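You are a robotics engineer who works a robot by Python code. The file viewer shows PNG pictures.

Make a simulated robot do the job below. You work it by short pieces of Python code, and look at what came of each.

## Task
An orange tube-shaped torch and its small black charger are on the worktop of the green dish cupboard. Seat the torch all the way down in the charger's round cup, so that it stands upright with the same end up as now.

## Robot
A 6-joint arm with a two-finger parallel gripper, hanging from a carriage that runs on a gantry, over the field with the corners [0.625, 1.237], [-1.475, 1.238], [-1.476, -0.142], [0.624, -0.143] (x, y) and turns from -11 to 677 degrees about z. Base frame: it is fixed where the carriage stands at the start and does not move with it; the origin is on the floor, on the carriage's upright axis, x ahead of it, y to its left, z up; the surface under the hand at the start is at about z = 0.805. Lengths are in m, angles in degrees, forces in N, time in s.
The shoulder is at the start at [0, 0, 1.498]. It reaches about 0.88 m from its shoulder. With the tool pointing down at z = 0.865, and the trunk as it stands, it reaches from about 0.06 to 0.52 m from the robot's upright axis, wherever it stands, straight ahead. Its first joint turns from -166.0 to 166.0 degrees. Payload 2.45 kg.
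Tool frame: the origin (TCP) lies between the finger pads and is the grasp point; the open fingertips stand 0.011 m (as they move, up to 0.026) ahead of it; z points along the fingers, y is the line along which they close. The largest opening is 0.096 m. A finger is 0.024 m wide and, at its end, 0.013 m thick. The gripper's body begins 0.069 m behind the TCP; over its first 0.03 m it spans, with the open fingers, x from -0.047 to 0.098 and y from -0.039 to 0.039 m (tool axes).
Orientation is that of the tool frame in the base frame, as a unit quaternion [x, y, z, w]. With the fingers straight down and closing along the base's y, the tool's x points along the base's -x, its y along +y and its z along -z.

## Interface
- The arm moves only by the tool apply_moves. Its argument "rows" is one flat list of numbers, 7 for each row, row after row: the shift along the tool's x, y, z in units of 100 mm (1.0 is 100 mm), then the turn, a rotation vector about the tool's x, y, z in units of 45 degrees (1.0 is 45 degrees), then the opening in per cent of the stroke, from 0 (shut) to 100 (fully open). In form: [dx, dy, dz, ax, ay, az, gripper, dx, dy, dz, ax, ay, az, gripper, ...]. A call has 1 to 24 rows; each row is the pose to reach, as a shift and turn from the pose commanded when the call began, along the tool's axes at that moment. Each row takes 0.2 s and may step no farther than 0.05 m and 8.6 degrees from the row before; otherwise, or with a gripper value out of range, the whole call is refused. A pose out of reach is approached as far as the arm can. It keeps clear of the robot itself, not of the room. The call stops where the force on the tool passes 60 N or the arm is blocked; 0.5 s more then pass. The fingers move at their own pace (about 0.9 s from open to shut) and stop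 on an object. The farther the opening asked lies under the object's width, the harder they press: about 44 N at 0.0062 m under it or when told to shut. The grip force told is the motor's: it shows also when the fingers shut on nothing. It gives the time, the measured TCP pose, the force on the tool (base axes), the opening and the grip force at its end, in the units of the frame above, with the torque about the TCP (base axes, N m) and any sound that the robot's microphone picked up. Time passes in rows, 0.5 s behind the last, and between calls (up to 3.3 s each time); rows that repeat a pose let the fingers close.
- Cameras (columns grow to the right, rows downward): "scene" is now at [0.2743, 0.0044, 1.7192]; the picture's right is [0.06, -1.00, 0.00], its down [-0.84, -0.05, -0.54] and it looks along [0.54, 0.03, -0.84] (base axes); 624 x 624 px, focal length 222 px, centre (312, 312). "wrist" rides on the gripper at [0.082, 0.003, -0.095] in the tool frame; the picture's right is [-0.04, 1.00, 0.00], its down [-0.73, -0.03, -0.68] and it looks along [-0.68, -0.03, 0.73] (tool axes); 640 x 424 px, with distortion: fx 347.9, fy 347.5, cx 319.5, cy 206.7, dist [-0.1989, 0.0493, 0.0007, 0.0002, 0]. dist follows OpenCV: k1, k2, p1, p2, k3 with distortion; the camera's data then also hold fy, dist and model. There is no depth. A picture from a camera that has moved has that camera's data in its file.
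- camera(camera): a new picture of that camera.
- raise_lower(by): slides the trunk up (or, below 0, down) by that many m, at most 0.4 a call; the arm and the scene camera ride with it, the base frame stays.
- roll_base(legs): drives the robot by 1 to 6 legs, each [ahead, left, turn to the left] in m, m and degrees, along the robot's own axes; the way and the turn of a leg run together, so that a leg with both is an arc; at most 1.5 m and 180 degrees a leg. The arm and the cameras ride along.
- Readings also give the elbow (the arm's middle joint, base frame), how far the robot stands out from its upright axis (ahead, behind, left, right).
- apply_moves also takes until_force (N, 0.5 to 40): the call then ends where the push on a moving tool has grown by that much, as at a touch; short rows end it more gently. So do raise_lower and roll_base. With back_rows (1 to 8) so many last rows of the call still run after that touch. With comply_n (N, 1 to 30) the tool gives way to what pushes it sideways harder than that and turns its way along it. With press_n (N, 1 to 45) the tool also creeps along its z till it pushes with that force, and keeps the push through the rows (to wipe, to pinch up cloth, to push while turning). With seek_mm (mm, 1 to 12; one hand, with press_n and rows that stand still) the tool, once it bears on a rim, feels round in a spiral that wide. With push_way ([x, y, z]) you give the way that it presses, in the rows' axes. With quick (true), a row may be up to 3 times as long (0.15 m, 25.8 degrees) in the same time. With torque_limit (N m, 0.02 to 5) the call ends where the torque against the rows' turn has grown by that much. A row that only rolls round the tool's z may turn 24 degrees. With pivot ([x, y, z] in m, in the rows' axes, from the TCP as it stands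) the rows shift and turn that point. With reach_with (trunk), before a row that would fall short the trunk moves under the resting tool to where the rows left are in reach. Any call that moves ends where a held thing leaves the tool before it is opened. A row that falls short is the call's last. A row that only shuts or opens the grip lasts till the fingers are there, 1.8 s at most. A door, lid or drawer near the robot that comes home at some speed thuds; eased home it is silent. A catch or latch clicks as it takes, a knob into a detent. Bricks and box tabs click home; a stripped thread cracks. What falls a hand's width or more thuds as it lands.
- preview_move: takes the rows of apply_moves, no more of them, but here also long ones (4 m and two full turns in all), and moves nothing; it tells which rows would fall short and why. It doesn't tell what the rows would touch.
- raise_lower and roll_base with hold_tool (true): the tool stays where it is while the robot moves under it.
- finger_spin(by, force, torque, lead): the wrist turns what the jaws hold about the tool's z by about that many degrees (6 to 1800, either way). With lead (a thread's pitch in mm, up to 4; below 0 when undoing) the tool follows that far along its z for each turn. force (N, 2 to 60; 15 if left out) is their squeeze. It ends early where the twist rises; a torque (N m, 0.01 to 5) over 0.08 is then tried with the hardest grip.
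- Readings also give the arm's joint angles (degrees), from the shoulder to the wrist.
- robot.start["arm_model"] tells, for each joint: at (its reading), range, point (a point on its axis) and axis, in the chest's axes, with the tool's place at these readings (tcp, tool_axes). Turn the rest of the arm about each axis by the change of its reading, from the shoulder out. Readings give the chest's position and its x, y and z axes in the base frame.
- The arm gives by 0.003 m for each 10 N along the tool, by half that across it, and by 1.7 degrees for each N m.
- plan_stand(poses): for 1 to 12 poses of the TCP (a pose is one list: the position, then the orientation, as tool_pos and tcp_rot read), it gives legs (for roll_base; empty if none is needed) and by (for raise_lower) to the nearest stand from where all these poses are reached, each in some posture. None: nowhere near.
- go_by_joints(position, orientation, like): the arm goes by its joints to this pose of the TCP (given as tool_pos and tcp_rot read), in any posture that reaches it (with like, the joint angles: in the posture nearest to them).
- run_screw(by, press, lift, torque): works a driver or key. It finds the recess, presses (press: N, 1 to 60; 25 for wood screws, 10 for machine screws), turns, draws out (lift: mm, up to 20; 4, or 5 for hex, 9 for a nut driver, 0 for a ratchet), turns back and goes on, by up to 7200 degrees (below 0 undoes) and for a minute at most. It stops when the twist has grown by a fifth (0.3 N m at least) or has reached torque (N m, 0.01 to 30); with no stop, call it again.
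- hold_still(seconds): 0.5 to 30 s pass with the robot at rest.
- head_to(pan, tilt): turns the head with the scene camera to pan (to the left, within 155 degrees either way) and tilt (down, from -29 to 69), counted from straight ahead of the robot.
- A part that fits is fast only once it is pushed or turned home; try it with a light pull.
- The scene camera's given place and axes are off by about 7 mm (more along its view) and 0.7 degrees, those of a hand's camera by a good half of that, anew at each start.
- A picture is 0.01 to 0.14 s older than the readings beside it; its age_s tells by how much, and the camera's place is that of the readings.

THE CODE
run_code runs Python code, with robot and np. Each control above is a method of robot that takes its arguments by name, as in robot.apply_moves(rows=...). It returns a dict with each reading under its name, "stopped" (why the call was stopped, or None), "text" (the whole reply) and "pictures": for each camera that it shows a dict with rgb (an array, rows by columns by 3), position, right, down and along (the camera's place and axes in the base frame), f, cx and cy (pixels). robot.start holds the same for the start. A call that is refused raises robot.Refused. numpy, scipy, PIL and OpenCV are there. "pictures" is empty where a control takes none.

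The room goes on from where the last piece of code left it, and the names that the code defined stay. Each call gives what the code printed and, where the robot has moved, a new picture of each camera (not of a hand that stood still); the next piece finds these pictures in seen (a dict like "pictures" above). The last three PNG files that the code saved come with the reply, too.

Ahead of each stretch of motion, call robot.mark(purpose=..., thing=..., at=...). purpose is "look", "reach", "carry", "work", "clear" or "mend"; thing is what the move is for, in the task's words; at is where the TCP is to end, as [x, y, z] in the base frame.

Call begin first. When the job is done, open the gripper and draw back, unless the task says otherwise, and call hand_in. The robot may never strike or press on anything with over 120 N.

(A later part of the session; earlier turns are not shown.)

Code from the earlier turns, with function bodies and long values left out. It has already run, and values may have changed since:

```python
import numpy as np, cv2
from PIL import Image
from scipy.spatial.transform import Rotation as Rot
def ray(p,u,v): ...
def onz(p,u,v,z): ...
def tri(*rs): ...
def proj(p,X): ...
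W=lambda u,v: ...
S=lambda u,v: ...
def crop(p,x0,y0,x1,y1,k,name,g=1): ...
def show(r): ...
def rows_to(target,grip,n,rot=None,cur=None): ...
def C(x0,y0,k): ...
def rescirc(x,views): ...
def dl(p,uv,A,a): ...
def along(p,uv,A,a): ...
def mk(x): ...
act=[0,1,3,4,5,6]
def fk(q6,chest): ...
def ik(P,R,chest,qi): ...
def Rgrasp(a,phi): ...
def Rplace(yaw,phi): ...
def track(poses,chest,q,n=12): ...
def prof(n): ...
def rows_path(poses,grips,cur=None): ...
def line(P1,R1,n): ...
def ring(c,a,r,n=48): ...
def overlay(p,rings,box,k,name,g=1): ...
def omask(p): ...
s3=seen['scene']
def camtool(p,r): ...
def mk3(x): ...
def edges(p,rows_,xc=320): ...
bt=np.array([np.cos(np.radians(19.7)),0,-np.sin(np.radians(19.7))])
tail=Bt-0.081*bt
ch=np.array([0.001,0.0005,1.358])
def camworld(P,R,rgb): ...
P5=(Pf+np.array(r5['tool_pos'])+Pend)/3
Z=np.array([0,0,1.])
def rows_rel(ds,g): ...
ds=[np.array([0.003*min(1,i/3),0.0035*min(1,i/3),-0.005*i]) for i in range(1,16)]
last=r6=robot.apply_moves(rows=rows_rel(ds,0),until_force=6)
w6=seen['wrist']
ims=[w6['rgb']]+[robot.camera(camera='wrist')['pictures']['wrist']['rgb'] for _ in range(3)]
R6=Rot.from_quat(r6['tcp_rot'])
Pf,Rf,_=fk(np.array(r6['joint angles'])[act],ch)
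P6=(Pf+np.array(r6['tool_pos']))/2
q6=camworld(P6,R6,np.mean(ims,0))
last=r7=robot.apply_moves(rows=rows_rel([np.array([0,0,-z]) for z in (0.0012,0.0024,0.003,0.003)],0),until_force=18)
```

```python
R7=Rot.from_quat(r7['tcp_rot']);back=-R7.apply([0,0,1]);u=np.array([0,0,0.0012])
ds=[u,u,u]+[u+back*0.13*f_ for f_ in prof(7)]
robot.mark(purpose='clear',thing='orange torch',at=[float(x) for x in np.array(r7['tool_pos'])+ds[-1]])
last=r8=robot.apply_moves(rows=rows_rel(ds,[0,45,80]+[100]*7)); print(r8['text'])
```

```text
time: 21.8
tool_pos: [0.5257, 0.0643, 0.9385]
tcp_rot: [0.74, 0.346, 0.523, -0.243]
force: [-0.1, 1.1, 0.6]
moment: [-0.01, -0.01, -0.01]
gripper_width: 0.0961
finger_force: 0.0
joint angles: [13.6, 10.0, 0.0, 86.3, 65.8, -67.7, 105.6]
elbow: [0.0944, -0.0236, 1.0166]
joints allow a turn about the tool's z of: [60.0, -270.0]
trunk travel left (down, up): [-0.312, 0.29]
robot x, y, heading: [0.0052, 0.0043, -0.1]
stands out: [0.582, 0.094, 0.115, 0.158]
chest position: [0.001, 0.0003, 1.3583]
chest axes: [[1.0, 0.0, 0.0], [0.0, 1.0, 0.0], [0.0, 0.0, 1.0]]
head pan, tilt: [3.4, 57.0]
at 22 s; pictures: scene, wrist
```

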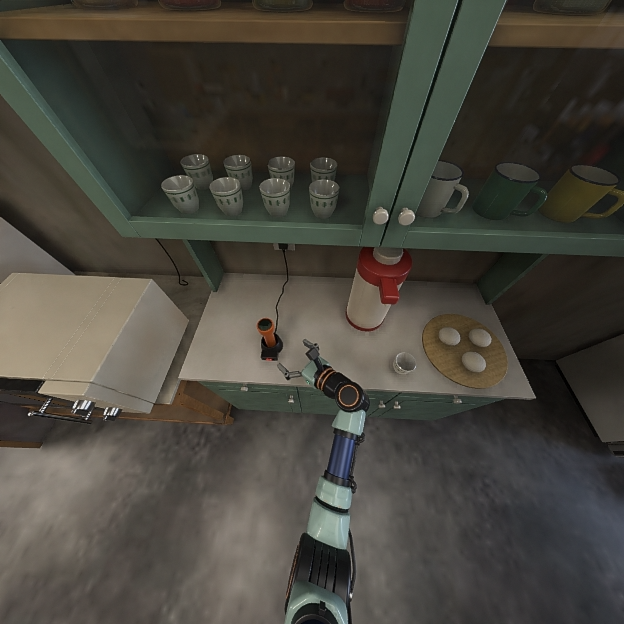

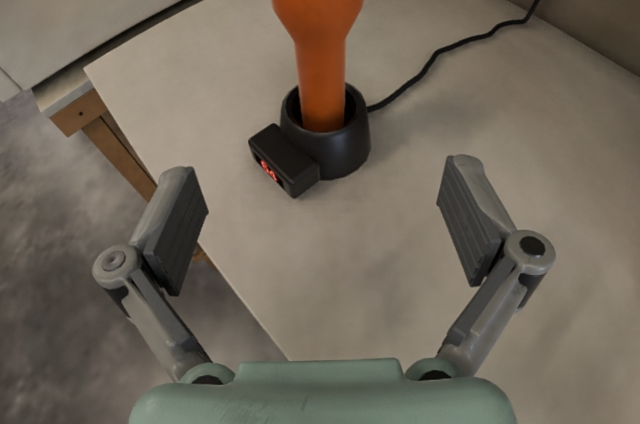

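```python
w8=robot.camera(camera='wrist')['pictures']['wrist'];s8=robot.camera(camera='scene')['pictures']['scene']
T0=np.array([0.613,0.1665,0.812])
overlay(w8,[ring(T0+t*Z,Z,r) for t,r in ((0.036,.0168),(0.099,.0168),(0.124,.0266))],(230,0,400,210),5,'a.png',0.6)
Image.fromarray(np.vstack([p['rgb'][240:400,230:520] for p in (s3,s8)])).resize((290*4,320*4),Image.BICUBIC).save('b.png')
```

```text
at 22 s; pictures: a.png, b.png
```

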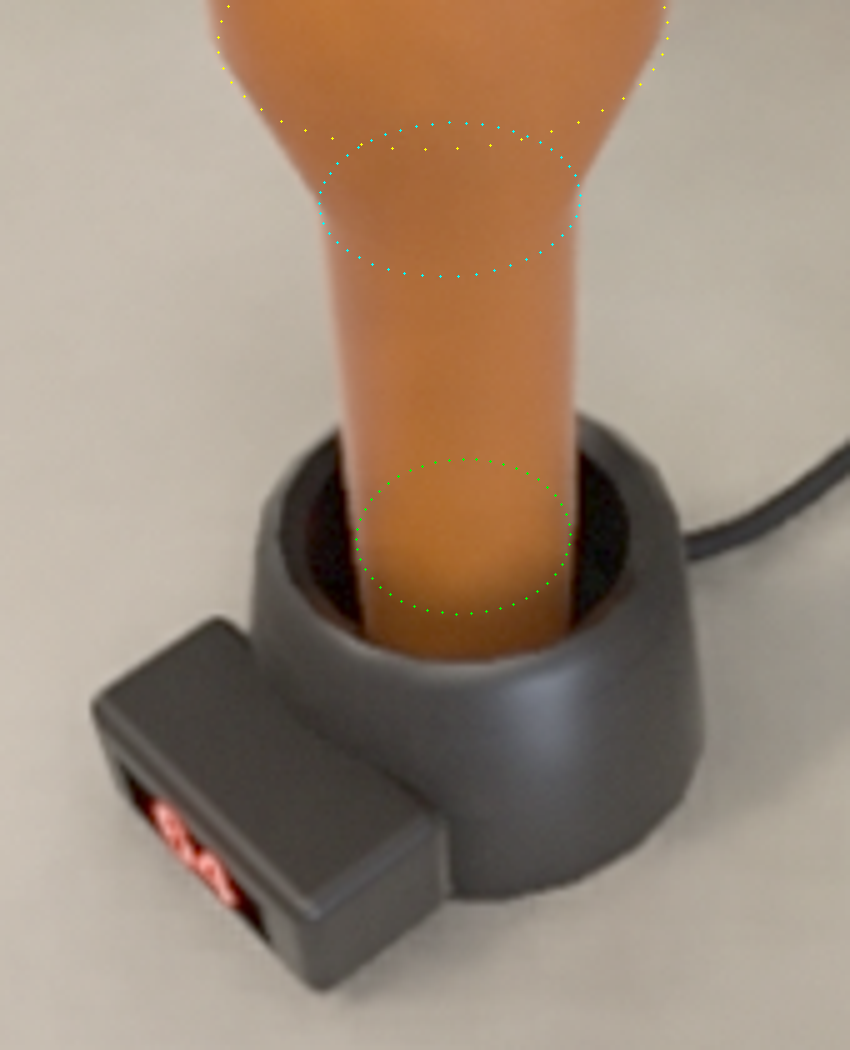

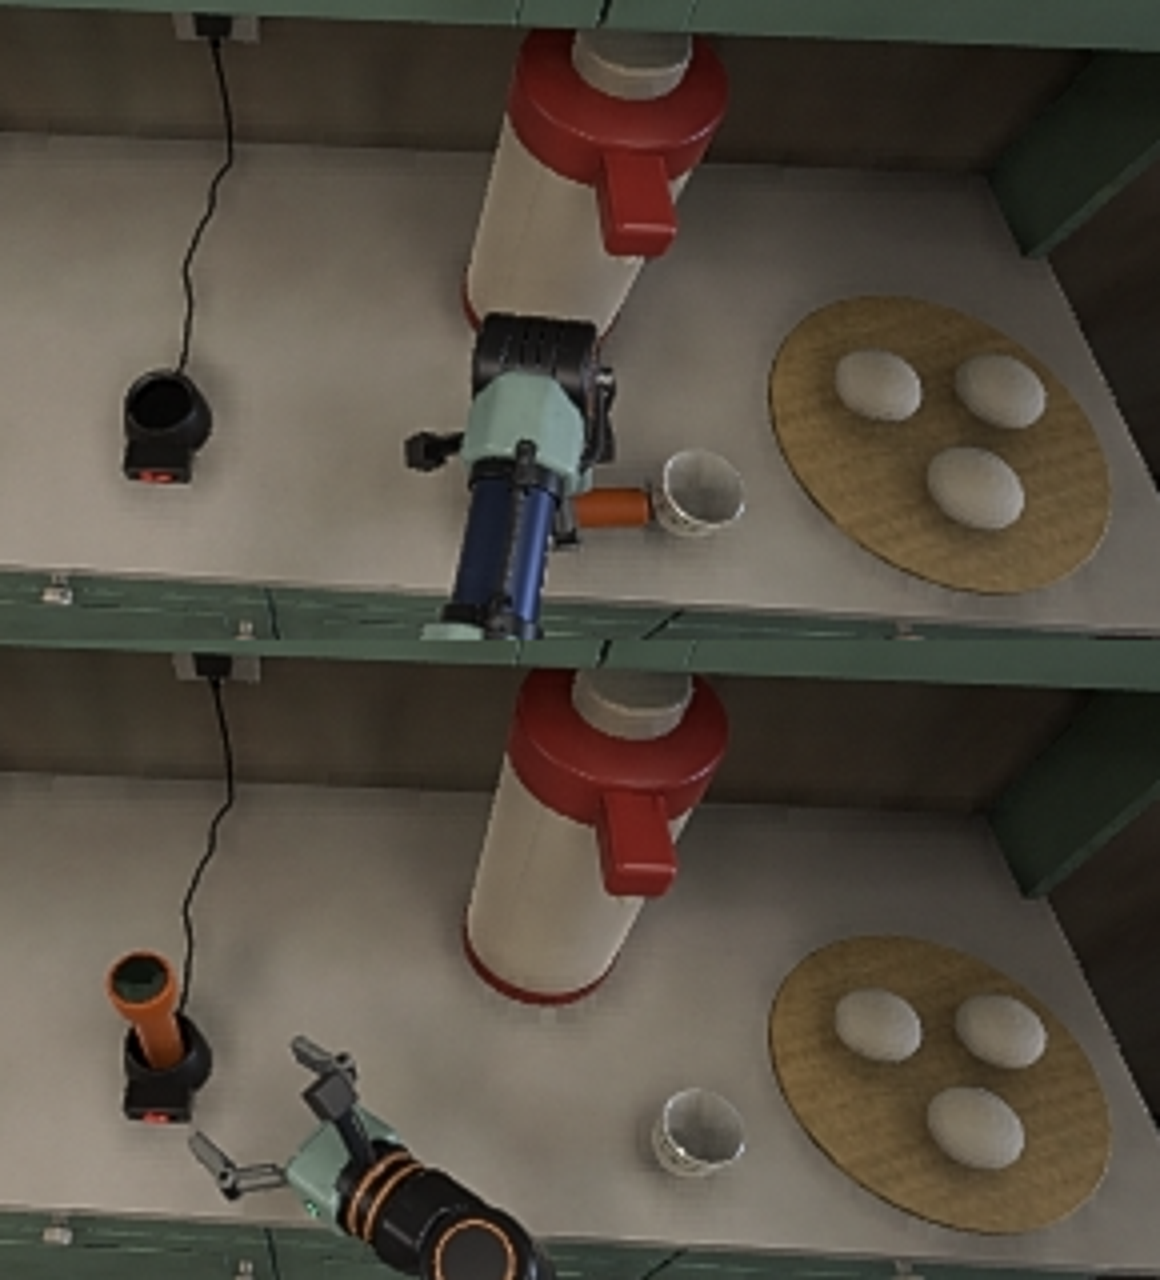

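Request:
hand_in()

```text
Handed in.
```

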